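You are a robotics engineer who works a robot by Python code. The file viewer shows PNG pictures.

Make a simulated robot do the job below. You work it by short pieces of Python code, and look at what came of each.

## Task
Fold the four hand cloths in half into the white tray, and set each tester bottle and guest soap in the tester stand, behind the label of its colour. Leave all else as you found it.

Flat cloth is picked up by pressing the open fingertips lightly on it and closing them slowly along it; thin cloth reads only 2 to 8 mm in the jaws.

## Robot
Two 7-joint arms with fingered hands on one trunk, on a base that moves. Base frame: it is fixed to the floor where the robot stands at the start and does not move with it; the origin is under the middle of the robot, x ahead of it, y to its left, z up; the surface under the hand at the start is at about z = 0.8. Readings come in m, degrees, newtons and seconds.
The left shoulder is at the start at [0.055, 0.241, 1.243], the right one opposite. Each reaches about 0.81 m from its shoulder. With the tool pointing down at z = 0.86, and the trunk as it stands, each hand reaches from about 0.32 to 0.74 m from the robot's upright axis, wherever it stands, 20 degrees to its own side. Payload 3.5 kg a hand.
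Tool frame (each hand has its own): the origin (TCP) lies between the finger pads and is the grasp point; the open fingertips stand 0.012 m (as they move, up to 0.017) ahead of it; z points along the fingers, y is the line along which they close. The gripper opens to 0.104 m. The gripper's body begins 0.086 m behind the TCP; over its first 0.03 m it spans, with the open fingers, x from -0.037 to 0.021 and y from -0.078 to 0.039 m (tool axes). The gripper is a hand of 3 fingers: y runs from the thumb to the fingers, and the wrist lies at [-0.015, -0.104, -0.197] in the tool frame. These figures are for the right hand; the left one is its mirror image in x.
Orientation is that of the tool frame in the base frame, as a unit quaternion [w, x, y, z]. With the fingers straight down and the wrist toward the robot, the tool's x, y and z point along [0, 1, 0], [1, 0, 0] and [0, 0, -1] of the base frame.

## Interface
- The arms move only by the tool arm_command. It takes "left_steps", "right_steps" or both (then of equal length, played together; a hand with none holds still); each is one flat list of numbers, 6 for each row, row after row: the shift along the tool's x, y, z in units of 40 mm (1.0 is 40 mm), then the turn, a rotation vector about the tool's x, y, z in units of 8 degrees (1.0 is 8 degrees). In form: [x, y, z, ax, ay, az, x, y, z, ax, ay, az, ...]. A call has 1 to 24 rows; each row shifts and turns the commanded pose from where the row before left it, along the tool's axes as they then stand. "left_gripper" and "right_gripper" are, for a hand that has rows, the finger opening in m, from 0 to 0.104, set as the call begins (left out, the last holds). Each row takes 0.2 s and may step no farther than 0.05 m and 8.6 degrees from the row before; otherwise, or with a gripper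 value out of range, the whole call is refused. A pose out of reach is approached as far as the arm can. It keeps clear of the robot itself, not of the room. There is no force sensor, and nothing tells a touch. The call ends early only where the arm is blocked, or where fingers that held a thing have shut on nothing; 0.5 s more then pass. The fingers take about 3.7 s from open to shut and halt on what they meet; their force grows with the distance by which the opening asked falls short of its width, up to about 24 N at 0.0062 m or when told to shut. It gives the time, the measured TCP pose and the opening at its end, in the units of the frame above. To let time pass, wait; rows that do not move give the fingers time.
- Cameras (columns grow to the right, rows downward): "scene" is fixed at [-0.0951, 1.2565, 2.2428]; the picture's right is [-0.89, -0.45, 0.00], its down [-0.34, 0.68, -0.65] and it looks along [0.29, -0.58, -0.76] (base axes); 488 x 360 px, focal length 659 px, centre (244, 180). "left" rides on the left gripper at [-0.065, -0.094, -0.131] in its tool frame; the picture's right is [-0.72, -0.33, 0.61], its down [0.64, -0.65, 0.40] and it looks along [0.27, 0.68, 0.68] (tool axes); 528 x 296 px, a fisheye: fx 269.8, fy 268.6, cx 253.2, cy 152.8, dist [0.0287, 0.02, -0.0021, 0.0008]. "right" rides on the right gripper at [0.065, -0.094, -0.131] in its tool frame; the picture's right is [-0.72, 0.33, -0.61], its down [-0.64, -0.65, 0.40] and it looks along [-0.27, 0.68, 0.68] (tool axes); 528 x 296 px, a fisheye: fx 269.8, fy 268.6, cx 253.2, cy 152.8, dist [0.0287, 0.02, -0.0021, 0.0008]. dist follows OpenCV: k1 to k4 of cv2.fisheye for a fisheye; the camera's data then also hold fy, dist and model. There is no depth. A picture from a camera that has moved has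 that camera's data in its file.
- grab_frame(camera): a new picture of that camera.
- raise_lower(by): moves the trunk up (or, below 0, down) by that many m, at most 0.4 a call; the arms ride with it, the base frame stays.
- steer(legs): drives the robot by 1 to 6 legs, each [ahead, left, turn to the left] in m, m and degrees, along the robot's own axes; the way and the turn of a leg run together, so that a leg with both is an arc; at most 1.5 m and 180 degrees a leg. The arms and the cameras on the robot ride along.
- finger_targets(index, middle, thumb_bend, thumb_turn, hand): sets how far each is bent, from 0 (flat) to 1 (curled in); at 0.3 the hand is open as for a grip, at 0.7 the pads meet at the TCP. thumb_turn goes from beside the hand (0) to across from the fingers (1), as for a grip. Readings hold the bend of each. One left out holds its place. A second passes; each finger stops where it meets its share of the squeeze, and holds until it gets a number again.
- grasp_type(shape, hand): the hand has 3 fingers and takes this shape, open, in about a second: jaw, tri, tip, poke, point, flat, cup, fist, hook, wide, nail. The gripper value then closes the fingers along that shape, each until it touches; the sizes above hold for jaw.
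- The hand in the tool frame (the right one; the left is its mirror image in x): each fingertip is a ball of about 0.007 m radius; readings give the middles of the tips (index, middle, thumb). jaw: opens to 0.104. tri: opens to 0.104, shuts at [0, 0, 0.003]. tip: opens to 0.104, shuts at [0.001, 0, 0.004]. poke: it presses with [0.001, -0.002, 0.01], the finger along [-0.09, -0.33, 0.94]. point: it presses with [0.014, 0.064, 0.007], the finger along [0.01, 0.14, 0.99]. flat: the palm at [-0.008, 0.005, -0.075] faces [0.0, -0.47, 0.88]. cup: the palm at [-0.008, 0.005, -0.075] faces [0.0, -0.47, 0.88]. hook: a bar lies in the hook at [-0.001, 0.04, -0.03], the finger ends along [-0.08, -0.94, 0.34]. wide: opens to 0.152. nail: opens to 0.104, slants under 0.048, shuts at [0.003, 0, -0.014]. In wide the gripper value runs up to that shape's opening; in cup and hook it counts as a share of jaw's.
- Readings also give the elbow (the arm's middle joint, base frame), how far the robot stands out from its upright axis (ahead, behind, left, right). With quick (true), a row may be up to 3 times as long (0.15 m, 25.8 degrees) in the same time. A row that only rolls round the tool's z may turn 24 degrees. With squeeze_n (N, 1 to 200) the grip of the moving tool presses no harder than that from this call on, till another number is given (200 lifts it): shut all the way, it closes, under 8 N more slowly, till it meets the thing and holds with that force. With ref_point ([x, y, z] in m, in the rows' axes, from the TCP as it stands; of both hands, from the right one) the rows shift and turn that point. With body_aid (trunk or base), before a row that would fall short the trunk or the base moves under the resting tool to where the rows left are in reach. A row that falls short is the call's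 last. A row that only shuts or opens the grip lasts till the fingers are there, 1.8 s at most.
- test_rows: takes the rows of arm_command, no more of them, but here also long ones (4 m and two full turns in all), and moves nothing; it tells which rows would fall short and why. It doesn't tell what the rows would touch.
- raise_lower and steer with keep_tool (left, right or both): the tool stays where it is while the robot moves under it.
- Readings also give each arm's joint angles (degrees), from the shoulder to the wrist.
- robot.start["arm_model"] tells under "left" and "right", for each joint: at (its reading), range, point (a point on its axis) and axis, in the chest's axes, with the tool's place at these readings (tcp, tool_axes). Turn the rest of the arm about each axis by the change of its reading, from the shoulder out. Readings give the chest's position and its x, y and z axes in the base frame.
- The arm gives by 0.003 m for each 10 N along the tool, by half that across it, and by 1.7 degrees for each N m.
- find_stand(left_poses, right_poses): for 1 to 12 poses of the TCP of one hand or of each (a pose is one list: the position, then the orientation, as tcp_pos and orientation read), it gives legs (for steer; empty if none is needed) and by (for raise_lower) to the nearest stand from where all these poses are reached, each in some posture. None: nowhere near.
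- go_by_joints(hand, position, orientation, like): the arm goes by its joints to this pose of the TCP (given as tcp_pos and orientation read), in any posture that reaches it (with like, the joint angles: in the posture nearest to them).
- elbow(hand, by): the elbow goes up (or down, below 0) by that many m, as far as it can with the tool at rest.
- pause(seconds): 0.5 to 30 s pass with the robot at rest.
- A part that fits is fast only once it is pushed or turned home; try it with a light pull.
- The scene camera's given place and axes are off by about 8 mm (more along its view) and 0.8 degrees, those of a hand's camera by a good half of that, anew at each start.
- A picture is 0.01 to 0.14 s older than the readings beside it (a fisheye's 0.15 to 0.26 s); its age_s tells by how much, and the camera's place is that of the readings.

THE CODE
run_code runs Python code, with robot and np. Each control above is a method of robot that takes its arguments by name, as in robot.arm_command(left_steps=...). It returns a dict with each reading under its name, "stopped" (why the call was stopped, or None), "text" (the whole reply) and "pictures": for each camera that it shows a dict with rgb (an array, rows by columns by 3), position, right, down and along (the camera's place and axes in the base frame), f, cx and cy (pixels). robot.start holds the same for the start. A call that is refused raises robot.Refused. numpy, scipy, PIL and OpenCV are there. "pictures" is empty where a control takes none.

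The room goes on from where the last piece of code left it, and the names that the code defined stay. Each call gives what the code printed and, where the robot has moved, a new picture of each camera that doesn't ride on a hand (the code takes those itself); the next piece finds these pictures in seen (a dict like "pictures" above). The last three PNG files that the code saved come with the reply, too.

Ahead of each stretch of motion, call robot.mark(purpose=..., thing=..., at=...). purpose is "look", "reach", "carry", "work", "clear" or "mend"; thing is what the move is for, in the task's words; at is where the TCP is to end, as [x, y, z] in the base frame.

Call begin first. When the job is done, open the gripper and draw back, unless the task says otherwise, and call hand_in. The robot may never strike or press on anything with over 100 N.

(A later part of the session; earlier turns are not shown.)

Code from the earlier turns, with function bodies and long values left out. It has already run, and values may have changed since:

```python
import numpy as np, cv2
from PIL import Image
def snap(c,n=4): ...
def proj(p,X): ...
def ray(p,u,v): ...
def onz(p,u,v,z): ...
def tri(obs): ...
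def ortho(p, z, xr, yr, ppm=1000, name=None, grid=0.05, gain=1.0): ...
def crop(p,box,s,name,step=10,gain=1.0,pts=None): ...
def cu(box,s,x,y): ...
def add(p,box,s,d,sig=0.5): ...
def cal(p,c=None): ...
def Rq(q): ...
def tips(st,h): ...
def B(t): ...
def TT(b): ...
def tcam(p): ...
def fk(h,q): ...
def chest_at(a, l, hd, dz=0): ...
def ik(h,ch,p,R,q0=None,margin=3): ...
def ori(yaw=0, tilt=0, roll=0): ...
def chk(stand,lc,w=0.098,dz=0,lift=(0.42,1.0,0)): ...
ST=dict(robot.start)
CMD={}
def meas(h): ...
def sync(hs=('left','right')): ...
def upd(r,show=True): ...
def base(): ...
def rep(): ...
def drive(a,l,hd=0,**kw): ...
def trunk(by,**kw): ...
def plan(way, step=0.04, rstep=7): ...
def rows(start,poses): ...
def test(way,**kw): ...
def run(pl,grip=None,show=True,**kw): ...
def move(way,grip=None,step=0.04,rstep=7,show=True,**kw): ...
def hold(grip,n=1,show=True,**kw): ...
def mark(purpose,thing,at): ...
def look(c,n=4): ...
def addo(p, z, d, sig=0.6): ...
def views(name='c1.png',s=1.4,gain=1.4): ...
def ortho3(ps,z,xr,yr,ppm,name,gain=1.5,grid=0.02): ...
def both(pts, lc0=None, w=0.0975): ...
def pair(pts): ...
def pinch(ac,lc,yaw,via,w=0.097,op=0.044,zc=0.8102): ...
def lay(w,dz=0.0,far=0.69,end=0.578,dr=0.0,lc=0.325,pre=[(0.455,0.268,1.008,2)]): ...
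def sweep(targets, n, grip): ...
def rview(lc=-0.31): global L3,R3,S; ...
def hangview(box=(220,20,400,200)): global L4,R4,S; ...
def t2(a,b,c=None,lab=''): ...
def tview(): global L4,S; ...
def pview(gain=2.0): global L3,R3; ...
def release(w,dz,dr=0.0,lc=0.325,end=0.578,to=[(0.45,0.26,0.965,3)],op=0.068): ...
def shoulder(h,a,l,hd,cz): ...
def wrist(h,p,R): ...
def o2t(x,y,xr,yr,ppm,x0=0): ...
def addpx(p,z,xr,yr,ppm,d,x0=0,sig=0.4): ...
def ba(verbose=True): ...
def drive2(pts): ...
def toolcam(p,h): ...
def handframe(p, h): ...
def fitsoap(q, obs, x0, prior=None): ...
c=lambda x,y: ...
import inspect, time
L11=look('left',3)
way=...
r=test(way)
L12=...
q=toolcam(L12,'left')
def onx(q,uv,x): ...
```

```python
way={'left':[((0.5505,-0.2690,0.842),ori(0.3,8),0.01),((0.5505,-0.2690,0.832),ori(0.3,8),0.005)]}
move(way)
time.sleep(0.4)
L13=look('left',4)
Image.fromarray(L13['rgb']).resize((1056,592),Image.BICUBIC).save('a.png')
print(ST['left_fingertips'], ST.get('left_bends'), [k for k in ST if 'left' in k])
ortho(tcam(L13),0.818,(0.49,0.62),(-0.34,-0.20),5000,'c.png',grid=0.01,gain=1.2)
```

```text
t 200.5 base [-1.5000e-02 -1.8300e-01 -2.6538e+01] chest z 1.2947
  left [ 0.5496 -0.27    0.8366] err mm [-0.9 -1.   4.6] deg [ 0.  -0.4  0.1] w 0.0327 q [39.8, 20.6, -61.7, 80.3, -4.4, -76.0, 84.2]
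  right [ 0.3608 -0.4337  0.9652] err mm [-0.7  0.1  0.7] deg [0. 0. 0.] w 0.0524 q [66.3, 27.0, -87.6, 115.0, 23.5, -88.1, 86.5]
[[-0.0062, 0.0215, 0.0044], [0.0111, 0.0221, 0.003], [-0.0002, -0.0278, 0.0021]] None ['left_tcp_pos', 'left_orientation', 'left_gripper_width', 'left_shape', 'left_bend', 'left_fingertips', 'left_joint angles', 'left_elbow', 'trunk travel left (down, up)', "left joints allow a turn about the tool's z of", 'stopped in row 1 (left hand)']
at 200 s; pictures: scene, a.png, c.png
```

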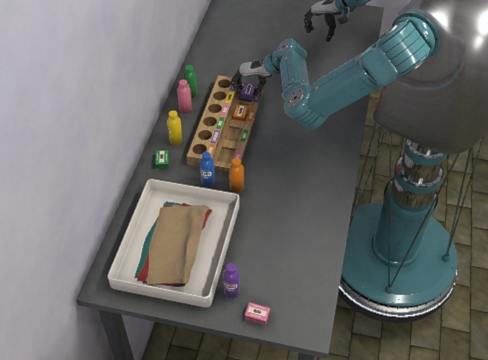

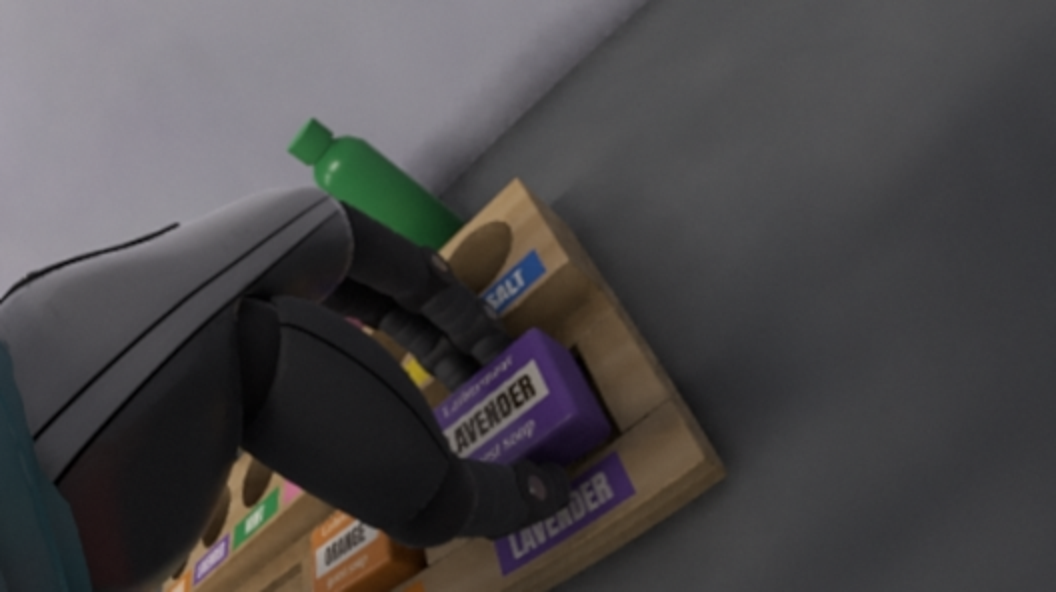

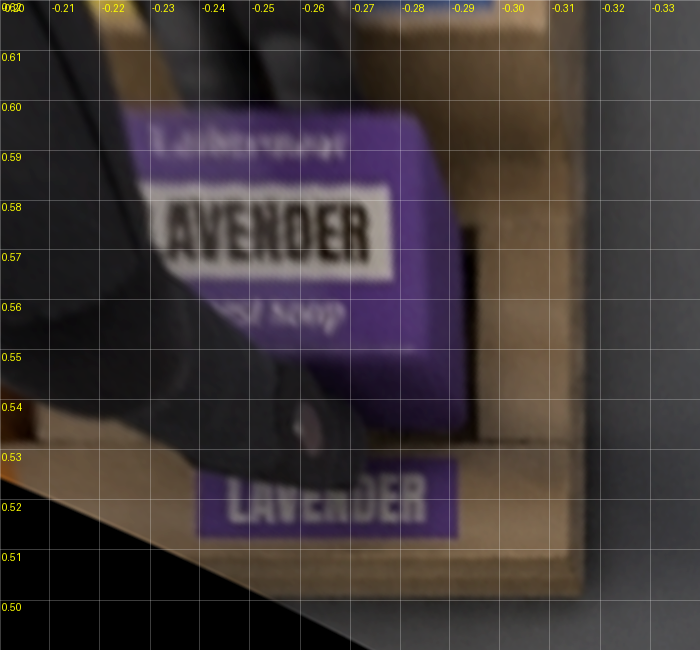

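```python
r=robot.grab_frame(camera='left'); upd(r); print(r['text'][:1500]); print(ST['left_bend'])
```

```text
t 200.5 base [-1.5000e-02 -1.8300e-01 -2.6538e+01] chest z 1.2947
  left [ 0.5496 -0.27    0.8366] err mm [-0.9 -1.   4.6] deg [ 0.  -0.4  0.1] w 0.0327 q [39.8, 20.6, -61.7, 80.3, -4.4, -76.0, 84.2]
  right [ 0.3608 -0.4337  0.9652] err mm [-0.7  0.1  0.7] deg [0. 0. 0.] w 0.0524 q [66.3, 27.0, -87.6, 115.0, 23.5, -88.1, 86.5]
taken
[0.59, 0.59, 0.56, 1.0]
at 200 s; pictures: none, as the robot has not moved
```

```python
def posefrom(p,h='left'):
    # TCP pose (table frame) from the told place of the hand camera
    q0=L11; 
    M=np.stack([p['right'],p['down'],p['along']],1)
    return M
M11=np.stack([L11['right'],L11['down'],L11['along']],1); M13=np.stack([L13['right'],L13['down'],L13['along']],1)
cam_t=np.array([-0.065,-0.094,-0.131])
P_,R_=meas('left')
print('camera now',TT(L13['position']),' expected from reading',P_+R_@cam_t,' from aim',CMD['left'][0]+CMD['left'][1]@cam_t)
p=look('left',1); print(TT(p['position']), p.get('age_s'))
```

```text
camera now [ 0.43821532 -0.33616767  0.9523    ]  expected from reading [ 0.43788618 -0.3358268   0.95240798]  from aim [ 0.43952499 -0.33458196  0.94864285]
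[ 0.43821532 -0.33616767  0.9523    ] 0.224
at 200 s; pictures: none, as the robot has not moved
```

```python
way={'left':[((0.551,-0.2675,0.8375),ori(0.0,12),0.01),((0.551,-0.267,0.8345),ori(0.0,15),0.005)]}
move(way)
time.sleep(0.4)
L14=look('left',4)
Image.fromarray(L14['rgb']).resize((1056,592),Image.BICUBIC).save('a.png')
ortho(tcam(L14),0.818,(0.49,0.62),(-0.34,-0.20),5000,'c.png',grid=0.01,gain=1.2)
```

```text
t 201.3 base [-1.5000e-02 -1.8300e-01 -2.6538e+01] chest z 1.2943
  left [ 0.5493 -0.269   0.8393] err mm [-1.7 -2.   4.8] deg [-0.5  0.2 -0.1] w 0.033 q [38.8, 21.7, -65.2, 82.4, -11.7, -76.1, 89.7]
  right [ 0.3611 -0.434   0.9651] err mm [-0.5 -0.2  0.6] deg [0. 0. 0.] w 0.0524 q [66.3, 27.0, -87.5, 115.0, 23.5, -88.2, 86.5]
at 201 s; pictures: scene, a.png, c.png
```

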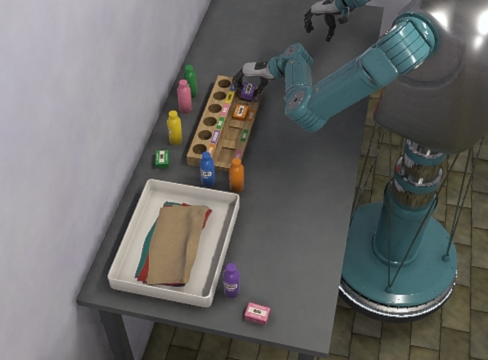

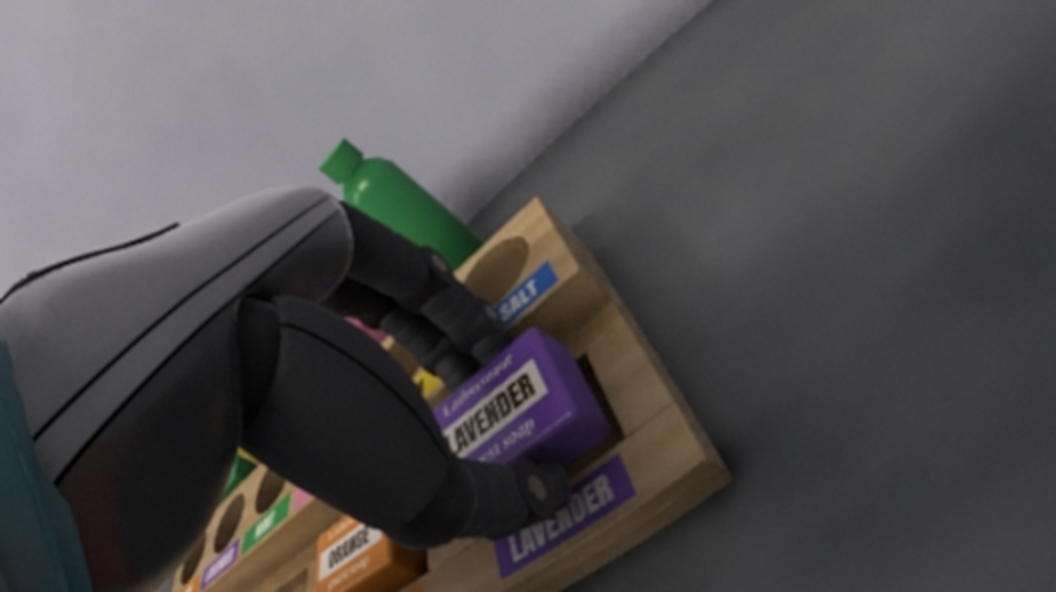

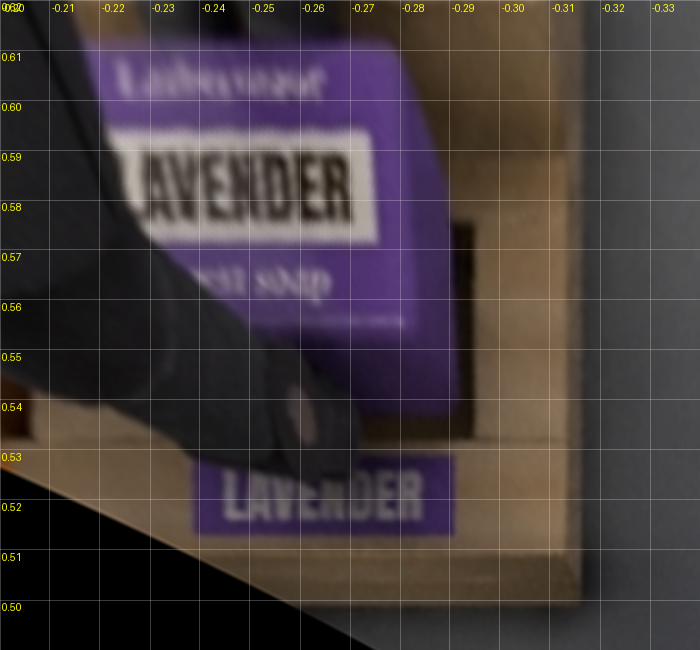

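```python
mark('clear','lavender guest soap',(0.550,-0.268,0.87))
move({'left':[((0.5500,-0.2682,0.8402),ori(0.0,14),0.01)]},show=False)
hold({'left':0.048},n=2)
time.sleep(0.3)
L15=look('left',4)
Image.fromarray(L15['rgb']).resize((1056,592),Image.BICUBIC).save('a.png')
ortho(tcam(L15),0.820,(0.49,0.62),(-0.34,-0.20),5000,'c.png',grid=0.01,gain=1.2)
```

```text
t 203.3 base [-1.5000e-02 -1.8300e-01 -2.6538e+01] chest z 1.2942
  left [ 0.5492 -0.2686  0.8409] err mm [-0.8 -0.4  0.7] deg [-0.2 -0.2 -0.2] w 0.0469 q [39.0, 21.8, -64.9, 82.8, -10.9, -76.6, 88.8]
  right [ 0.3616 -0.4339  0.9648] err mm [ 0.1 -0.1  0.3] deg [0. 0. 0.] w 0.0524 q [66.3, 27.0, -87.5, 115.0, 23.5, -88.2, 86.5]
at 203 s; pictures: scene, a.png, c.png
```

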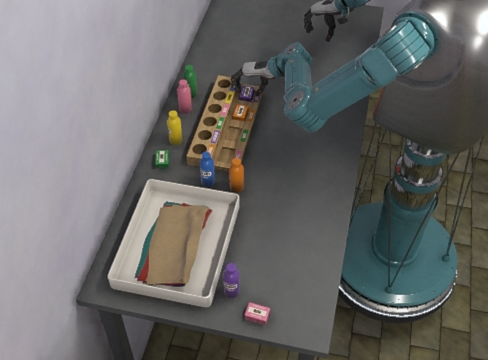

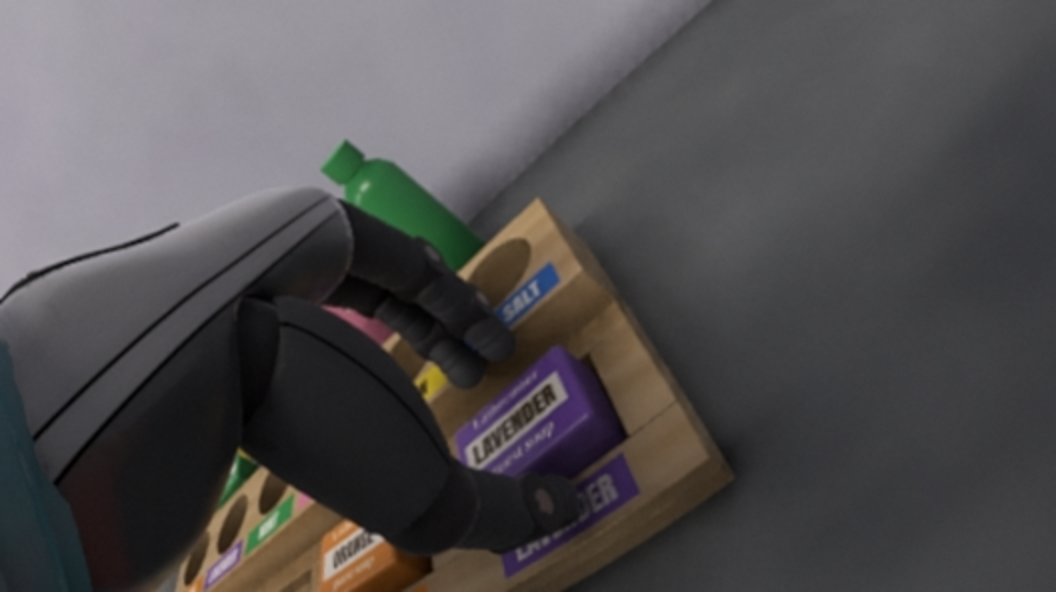

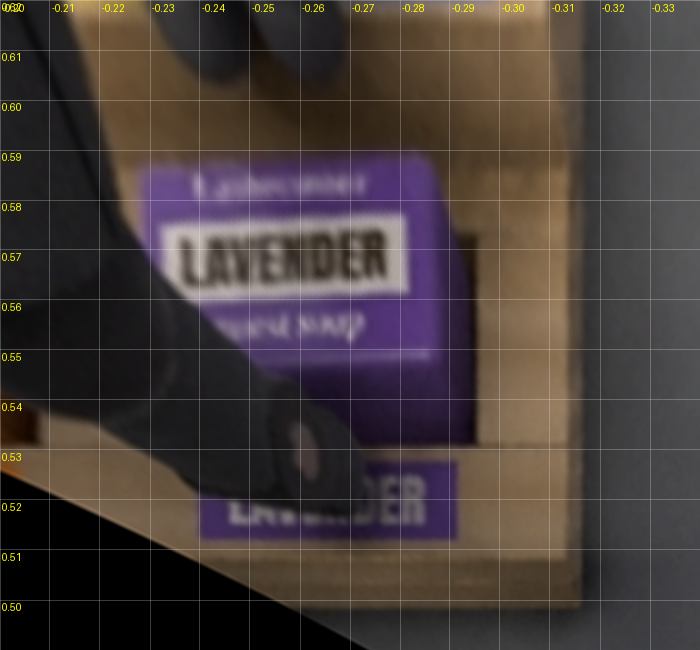

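```python
way={'left':[((0.549,-0.268,0.868),ori(0,10),0.02),((0.595,-0.175,0.925),ori(5,6),0.045),((0.672,-0.045,0.947),ori(11,4),0.045),((0.722,0.042,0.928),ori(15,4),0.04),((0.730,0.0485,0.874),ori(15.5,4),0.028)]}
r=test(way)
if 'short' not in r['text']:
    mark('reach','mint guest soap',(0.732,0.0485,0.816))
    move(way,{'left':0.056})
    time.sleep(0.4)
    L16=look('left',4)
    Image.fromarray(L16['rgb']).resize((1056,592),Image.BICUBIC).save('a.png')
    ortho(tcam(L16),0.821,(0.66,0.80),(-0.04,0.12),4500,'c.png',grid=0.01,gain=1.2)
```

```text
14 rows: every row is in reach
left fingertips at the last pose, as now bent (base frame): [[0.727, 0.232, 0.871], [0.719, 0.246, 0.871], [0.669, 0.206, 0.868]]
t 206.6 base [-1.5000e-02 -1.8300e-01 -2.6538e+01] chest z 1.294
  left [0.7295 0.0483 0.8731] err mm [-0.5 -0.2 -0.9] deg [-0.   0.3 -0.3] w 0.0556 q [42.7, 47.6, -42.9, 59.0, 25.6, -50.9, 58.2]
  right [ 0.3617 -0.4339  0.9648] err mm [ 0.2 -0.1  0.3] deg [0. 0. 0.] w 0.0524 q [66.4, 27.0, -87.5, 115.1, 23.5, -88.2, 86.5]
at 207 s; pictures: scene, a.png, c.png
```

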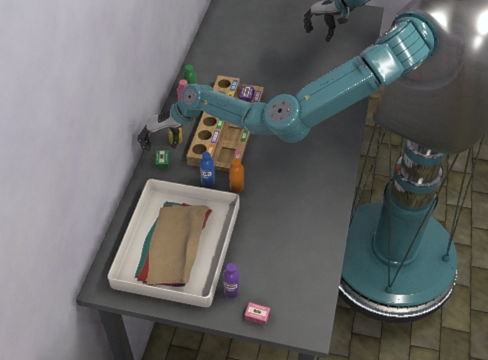

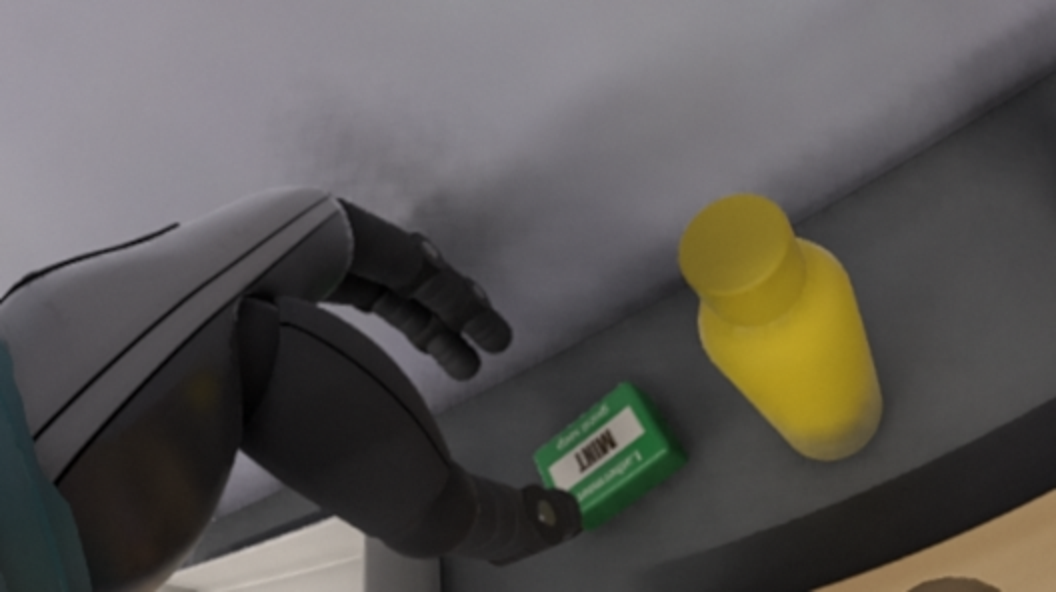

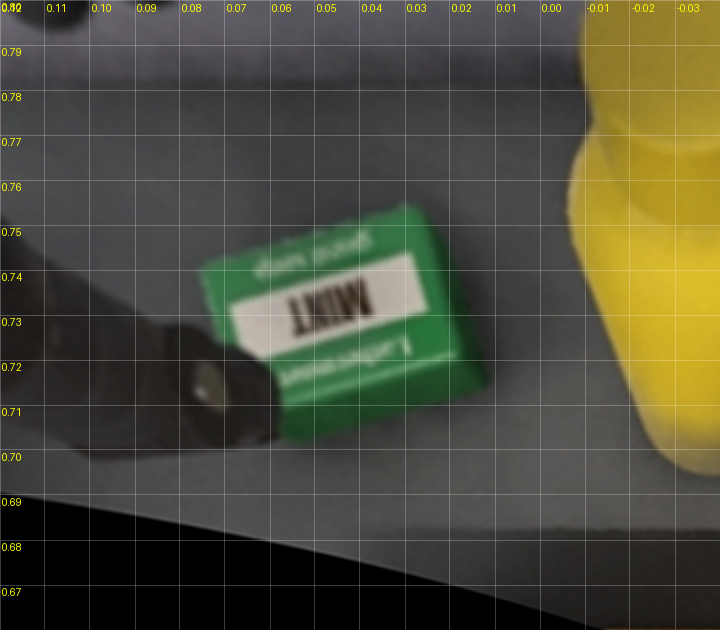

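```python
way={'left':[((0.7318,0.047,0.838),ori(16,4),0.02),((0.7318,0.047,0.8172),ori(16,4),0.012)]}
move(way,show=False)
hold({'left':0.0},n=1,squeeze_n=10)
print(ST['left_fingertips'])
time.sleep(0.3)
L17=look('left',3)
Image.fromarray(L17['rgb']).resize((1056,592),Image.BICUBIC).save('a.png')
q=handframe(L17,'left')
ortho(q,0.004,(-0.05,0.05),(-0.06,0.06),6000,'b.png',grid=0.01,gain=1.3)
```

```text
t 209.5 base [-1.5000e-02 -1.8300e-01 -2.6538e+01] chest z 1.294
  left [0.731  0.0472 0.8161] err mm [-0.8  0.2 -1.1] deg [ 0.2  0.2 -0.1] w 0.0324 q [43.8, 39.4, -43.7, 42.6, 22.0, -40.5, 57.5]
  right [ 0.3617 -0.4339  0.9647] err mm [ 0.2 -0.1  0.2] deg [0. 0. 0.] w 0.0524 q [66.4, 27.0, -87.5, 115.1, 23.5, -88.2, 86.5]
[[-0.0056, 0.0216, 0.0041], [0.0107, 0.0231, 0.004], [0.0002, -0.0254, 0.0025]]
at 210 s; pictures: scene, a.png, b.png
```

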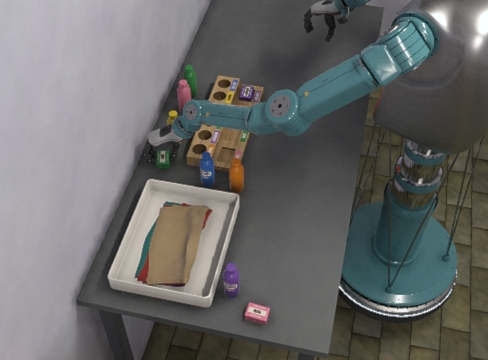

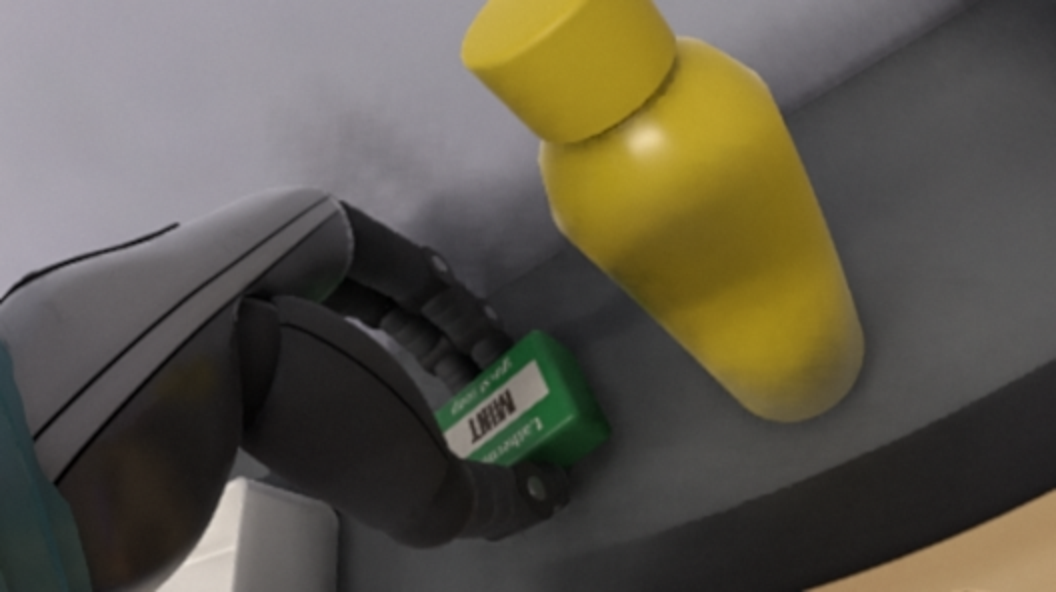

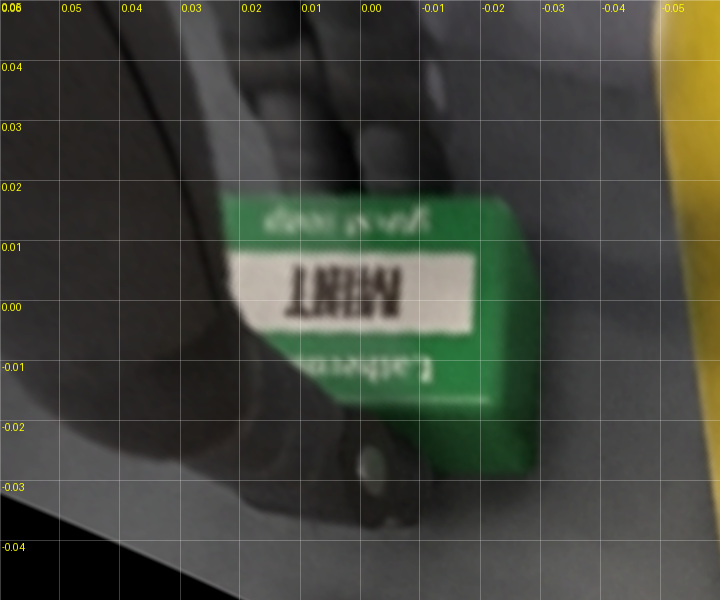

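```python
mark('carry','mint guest soap',(0.552,-0.091,0.835))
way={'left':[((0.730,0.047,0.842),ori(16,4),0.013),((0.70,0.04,0.897),ori(12,4),0.032),((0.64,0.0,0.922),ori(6,4),0.04),((0.575,-0.07,0.897),ori(1,4),0.04),((0.5525,-0.091,0.856),ori(0.3,4),0.025)]}
r=test(way)
if 'short' not in r['text']:
    move(way)
    time.sleep(0.4)
    L18=look('left',4)
    Image.fromarray(L18['rgb']).resize((1056,592),Image.BICUBIC).save('a.png')
    print(ST['left_fingertips'])
    q=handframe(L18,'left')
    ortho(q,0.004,(-0.05,0.05),(-0.06,0.06),6000,'b.png',grid=0.01,gain=1.3)
    ortho(tcam(L18),0.820,(0.49,0.62),(-0.17,-0.03),5000,'c.png',grid=0.01,gain=1.2)
```

```text
12 rows: every row is in reach
left fingertips at the last pose, as now bent (base frame): [[0.581, 0.043, 0.853], [0.578, 0.06, 0.853], [0.533, 0.037, 0.851]]
STOPPED: stopped in row 12 (left hand): the held thing left the tool; the commanded pose is now the measured one
time_s: 212.4
left_tcp_pos: [0.5581, 0.0435, 0.8552]
left_orientation: [0.021, 0.614, 0.789, 0.026]
left_gripper_width: 0.0178
left_shape: jaw
left_bend: [0.66, 0.63, 0.63, 1.0]
left_fingertips: [[-0.0068, 0.0131, 0.0039], [0.0112, 0.0158, 0.0043], [-0.0003, -0.016, 0.0027]]
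left_joint angles: [25.6, 50.9, -49.7, 104.4, 8.7, -69.3, 79.4]
left_elbow: [0.264, 0.238, 1.107]
right_tcp_pos: [0.455, -0.3347, 0.9648]
right_orientation: [0.02, 0.774, 0.632, 0.018]
right_gripper_width: 0.0524
right_shape: jaw
right_bend: [0.49, 0.49, 0.5, 1.0]
right_fingertips: [[0.0055, 0.0344, 0.0046], [-0.0115, 0.0352, 0.0036], [-0.0002, -0.0351, 0.0028]]
right_joint angles: [66.4, 27.0, -87.5, 115.1, 23.6, -88.3, 86.5]
right_elbow: [0.241, -0.589, 1.163]
left joints allow a turn about the tool's z of: [50.0, -80.0]
trunk travel left (down, up): [-0.388, 0.366]
robot x, y, heading: [0.0297, -0.1812, -12.7]
stands out: [0.51, 0.24, 0.54, 0.41]
chest position: [0.0534, -0.1871, 1.2938]
chest axes: [[0.974, -0.2163, -0.068], [0.2168, 0.9762, 0.0], [0.0663, -0.0147, 0.9977]]
stopped in row 12 (left hand): the held thing left the tool; the commanded pose is now the measured one
t 212.4 base [-1.5000e-02 -1.8300e-01 -2.6538e+01] chest z 1.2938
  left [ 0.5523 -0.0912  0.8552] err mm [-0.2 -0.2 -0.8] deg [-0.1  0.2  0.1] w 0.0178 q [25.6, 50.9, -49.7, 104.4, 8.7, -69.3, 79.4]
  right [ 0.3617 -0.4338  0.9648] err mm [ 0.2 -0.   0.3] deg [0. 0. 0.] w 0.0524 q [66.4, 27.0, -87.5, 115.1, 23.6, -88.3, 86.5]
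Traceback (most recent call last):
  File "code105", line 5, in <module>
    move(way)
    ~~~~^^^^^
  File "code10", line 68, in move
    def move(way,grip=None,step=0.04,rstep=7,show=True,**kw): return run(plan(way,step,rstep),grip,show,**kw)
                                                                     ~~~^^^^^^^^^^^^^^^^^^^^^^^^^^^^^^^^^^^^^
  File "code10", line 65, in run
    if r.get('stopped'): print(r['text']); rep(); sync(list(pl)); raise RuntimeError('stopped')
                                                                  ^^^^^^^^^^^^^^^^^^^^^^^^^^^^^
RuntimeError: stopped
at 213 s; pictures: scene
```

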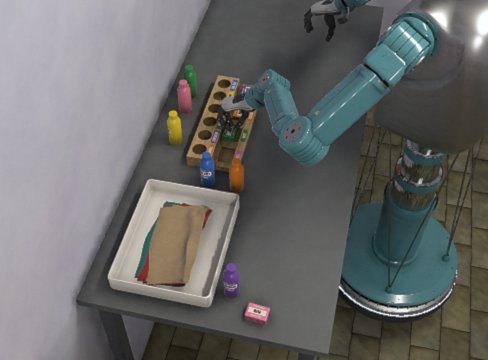

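```python
L18=look('left',4); S18=look('scene',6)
Image.fromarray(L18['rgb']).resize((1056,592),Image.BICUBIC).save('a.png')
crop(S18,(180,70,290,190),7,'b.png',gain=1.3)
ortho(tcam(L18),0.820,(0.49,0.62),(-0.17,-0.03),5000,'c.png',grid=0.01,gain=1.4)
```

```text
at 213 s; pictures: a.png, b.png, c.png
```

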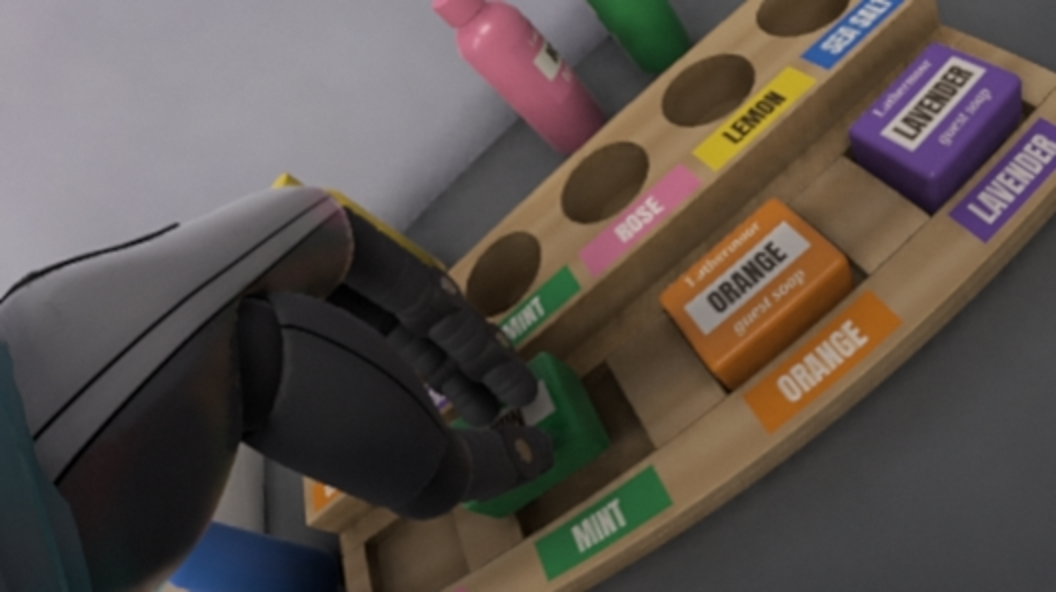

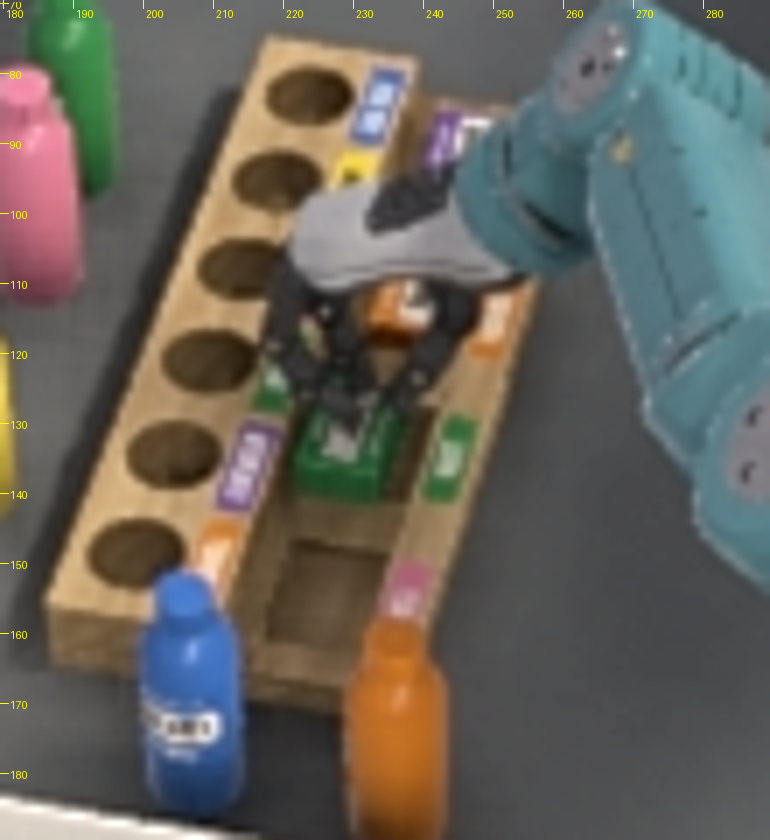

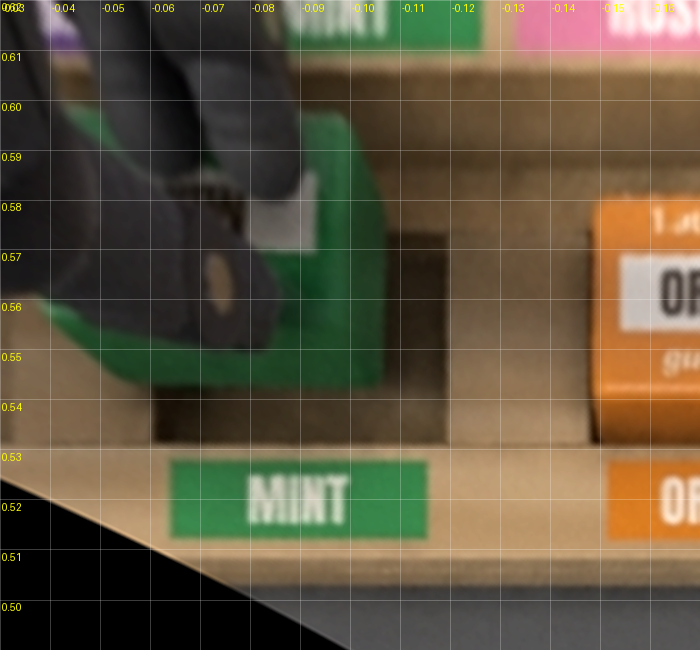

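```python
ortho(tcam(L18),0.8405,(0.51,0.60),(-0.13,-0.03),7000,'b.png',grid=0.01,gain=1.6)
mark('mend','mint guest soap',(0.544,-0.086,0.85))
way={'left':[((0.553,-0.083,0.860),ori(0,-2),0.012),((0.554,-0.0745,0.857),ori(0,-6),0.012),((0.554,-0.0745,0.8512),ori(0,-6),0.004)]}
r=test(way)
if 'short' not in r['text']:
    move(way,{'left':0.02})
    print(ST['left_fingertips'])
    time.sleep(0.4)
    L19=look('left',4)
    Image.fromarray(L19['rgb']).resize((1056,592),Image.BICUBIC).save('a.png')
    ortho(tcam(L19),0.820,(0.49,0.62),(-0.17,-0.03),5000,'c.png',grid=0.01,gain=1.4)
```

```text
4 rows: every row is in reach
left fingertips at the last pose, as now bent (base frame): [[0.562, 0.055, 0.847], [0.563, 0.073, 0.846], [0.545, 0.057, 0.849]]
t 214.0 base [-1.4000e-02 -1.8300e-01 -2.6538e+01] chest z 1.2939
  left [ 0.556  -0.0751  0.8553] err mm [ 2.  -0.6  4.1] deg [-0.2 -0.4 -0.3] w 0.0196 q [29.0, 53.0, -47.9, 100.0, 24.4, -68.0, 70.2]
  right [ 0.3613 -0.4339  0.9649] err mm [-0.2 -0.1  0.4] deg [0. 0. 0.] w 0.0524 q [66.4, 27.0, -87.5, 115.1, 23.6, -88.2, 86.5]
[[-0.0058, 0.0149, 0.0034], [0.0112, 0.0158, 0.0043], [0.0, -0.018, 0.0035]]
at 214 s; pictures: scene, b.png, a.png, c.png
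```

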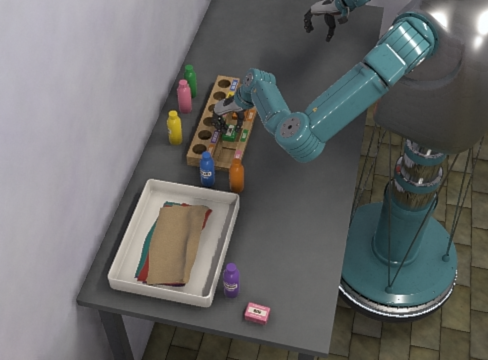

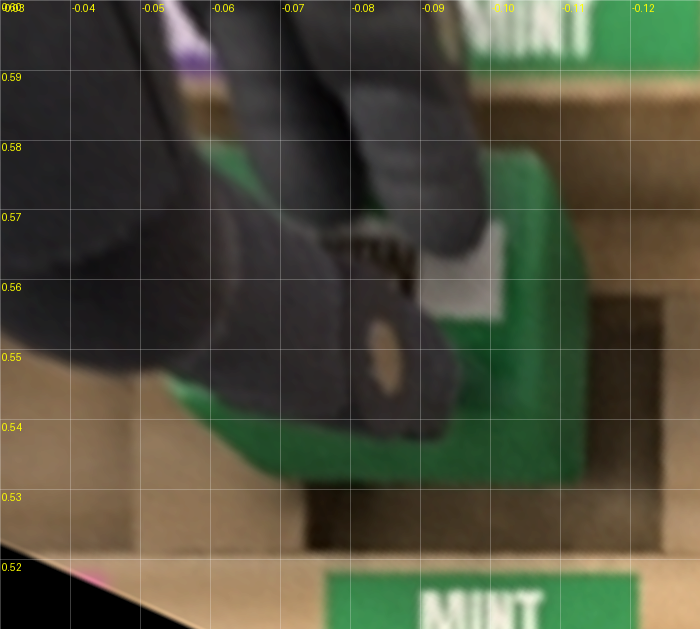

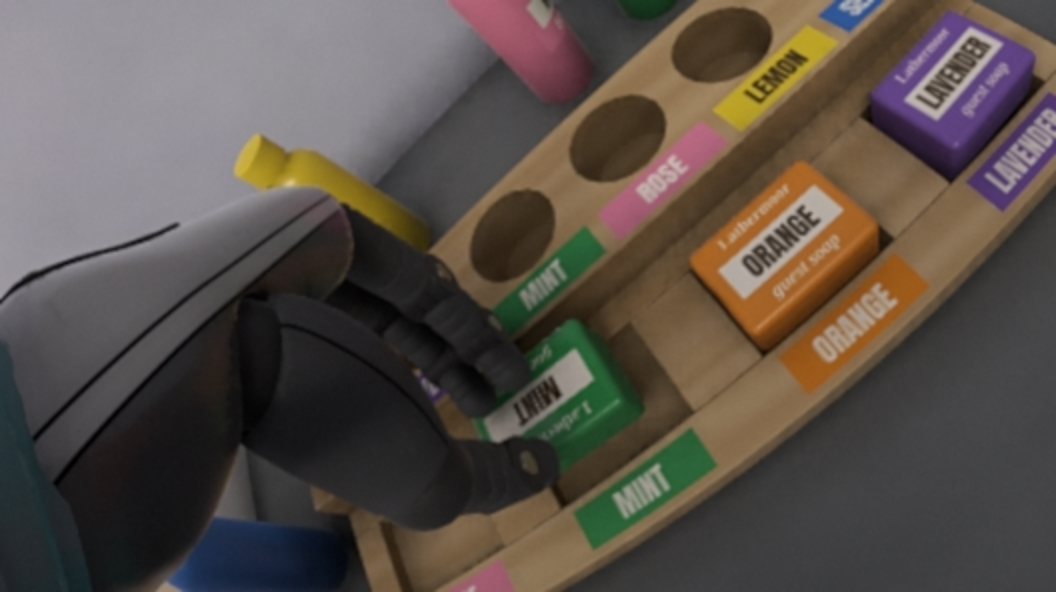

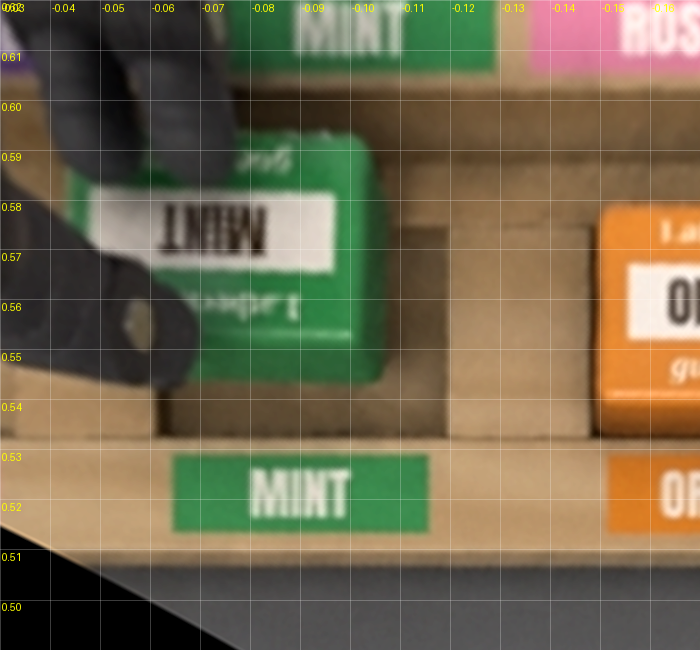

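```python
way={'left':[((0.554,-0.0755,0.8535),ori(0,-6),0.004),((0.5445,-0.0865,0.8525),ori(0,-6),0.004)]}
move(way)
time.sleep(0.4)
L20=look('left',4)
Image.fromarray(L20['rgb']).resize((1056,592),Image.BICUBIC).save('a.png')
ortho(tcam(L20),0.820,(0.49,0.62),(-0.17,-0.03),5000,'c.png',grid=0.01,gain=1.4)
```

```text
t 215.4 base [-1.5000e-02 -1.8300e-01 -2.6538e+01] chest z 1.2939
  left [ 0.5467 -0.086   0.8564] err mm [2.2 0.5 3.9] deg [-0.1 -0.5 -0.2] w 0.0211 q [28.8, 51.8, -48.2, 101.8, 22.7, -70.3, 71.6]
  right [ 0.3613 -0.434   0.9649] err mm [-0.3 -0.2  0.4] deg [0. 0. 0.] w 0.0524 q [66.4, 27.0, -87.5, 115.1, 23.6, -88.2, 86.5]
at 215 s; pictures: scene, a.png, c.png
```

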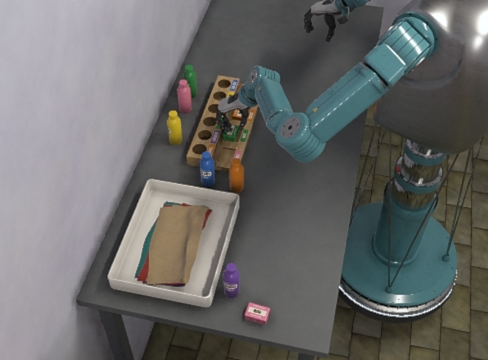

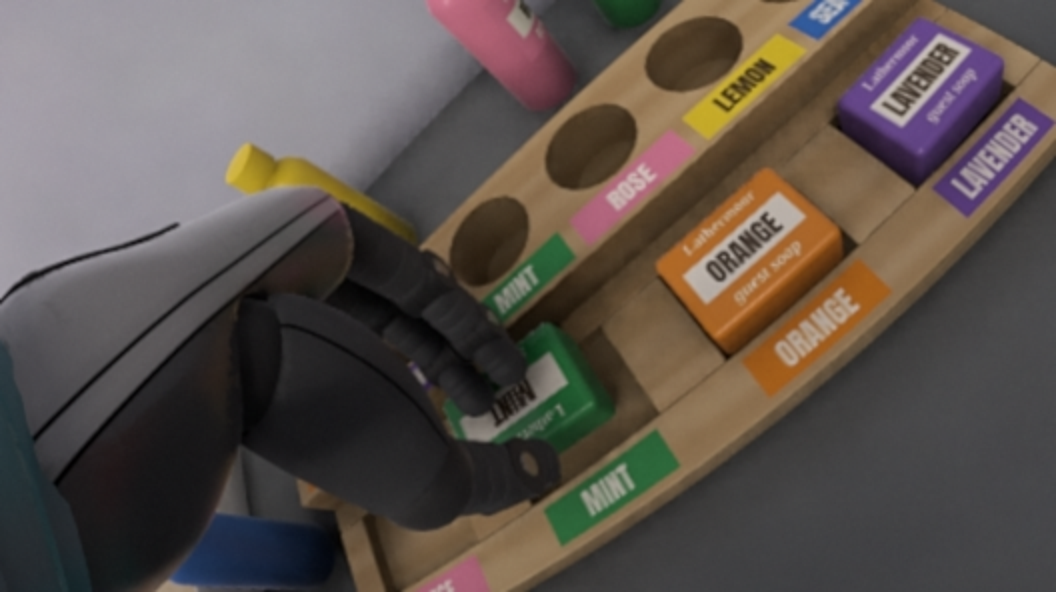

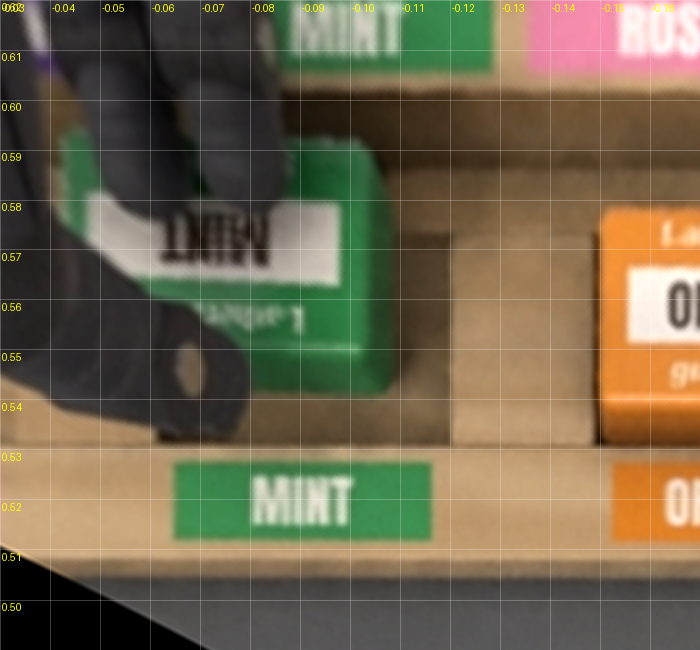

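```python
way={'left':[((0.546,-0.085,0.862),ori(0,-6),0.005),((0.5525,-0.0805,0.862),ori(0,-6),0.004),((0.5525,-0.0805,0.8552),ori(0,-6),0.004)]}
move(way,{'left':0.046})
print(ST['left_fingertips'])
time.sleep(0.3)
L21=look('left',4)
Image.fromarray(L21['rgb']).resize((1056,592),Image.BICUBIC).save('a.png')
ortho(tcam(L21),0.840,(0.50,0.62),(-0.15,-0.03),6000,'c.png',grid=0.01,gain=1.6)
```

```text
t 216.9 base [-1.5000e-02 -1.8300e-01 -2.6538e+01] chest z 1.2938
  left [ 0.5527 -0.0801  0.8555] err mm [0.2 0.4 0.3] deg [ 0.  -0.1 -0.3] w 0.0464 q [29.0, 52.2, -47.7, 100.5, 24.0, -69.3, 70.2]
  right [ 0.3617 -0.4339  0.9648] err mm [ 0.2 -0.1  0.3] deg [0. 0. 0.] w 0.0524 q [66.4, 27.0, -87.5, 115.1, 23.6, -88.3, 86.5]
[[-0.0063, 0.0298, 0.0036], [0.0104, 0.0297, 0.0034], [0.0003, -0.0308, 0.003]]
at 217 s; pictures: scene, a.png, c.png
```

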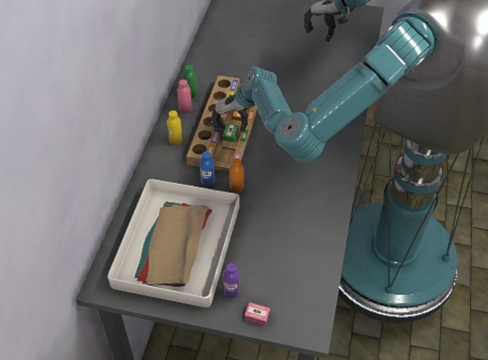

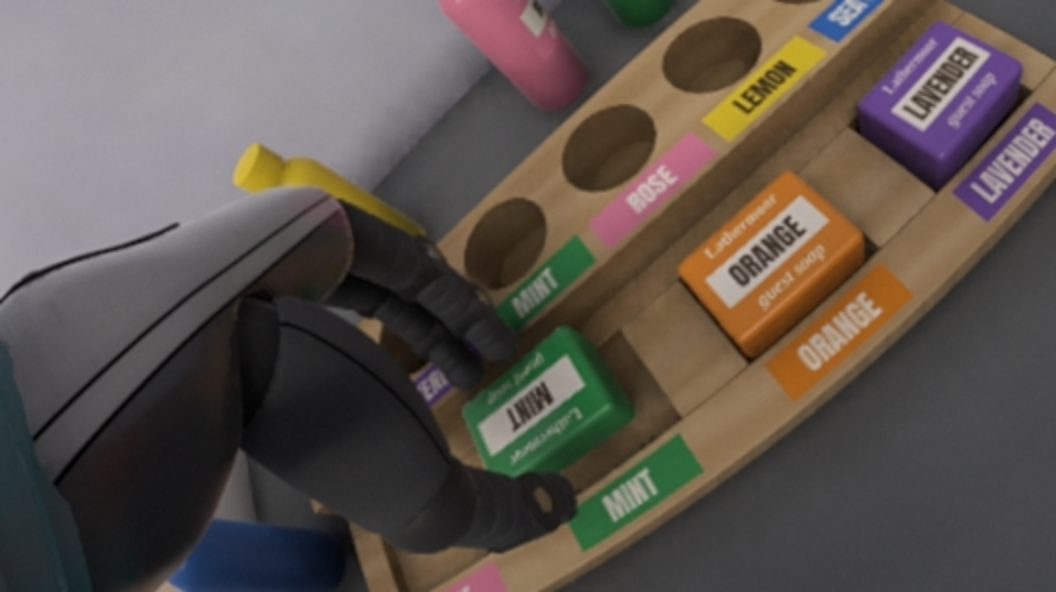

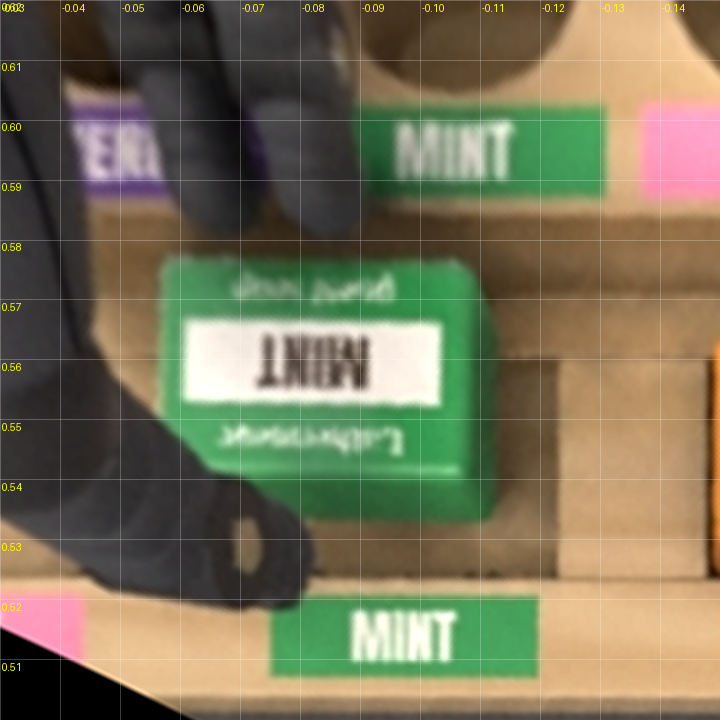

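```python
move({'left':[((0.5515,-0.0812,0.852),ori(0,-6),0.002)]})
move({'left':[((0.5435,-0.0815,0.8505),ori(0,-6),0.003)]})
time.sleep(0.3)
L22=look('left',4)
Image.fromarray(L22['rgb']).resize((1056,592),Image.BICUBIC).save('a.png')
ortho(tcam(L22),0.820,(0.50,0.62),(-0.15,-0.03),6000,'c.png',grid=0.01,gain=1.6)
```

```text
t 217.6 base [-1.4000e-02 -1.8300e-01 -2.6538e+01] chest z 1.2938
  left [ 0.5521 -0.0815  0.8538] err mm [ 0.6 -0.3  1.8] deg [ 0.  -0.3 -0.2] w 0.0465 q [28.8, 51.8, -47.8, 100.4, 23.4, -69.3, 70.5]
  right [ 0.3616 -0.4339  0.9648] err mm [ 0.1 -0.1  0.3] deg [0. 0. 0.] w 0.0524 q [66.4, 27.0, -87.5, 115.1, 23.6, -88.2, 86.5]
t 218.6 base [-1.5000e-02 -1.8300e-01 -2.6538e+01] chest z 1.2937
  left [ 0.5442 -0.0814  0.8504] err mm [ 0.7  0.1 -0.1] deg [-0.  -0.2 -0.3] w 0.0457 q [27.7, 52.1, -47.9, 101.6, 22.6, -69.5, 71.6]
  right [ 0.3617 -0.4339  0.9647] err mm [ 0.2 -0.1  0.2] deg [0. 0. 0.] w 0.0524 q [66.4, 27.0, -87.5, 115.1, 23.6, -88.3, 86.5]
at 219 s; pictures: scene, a.png, c.png
```

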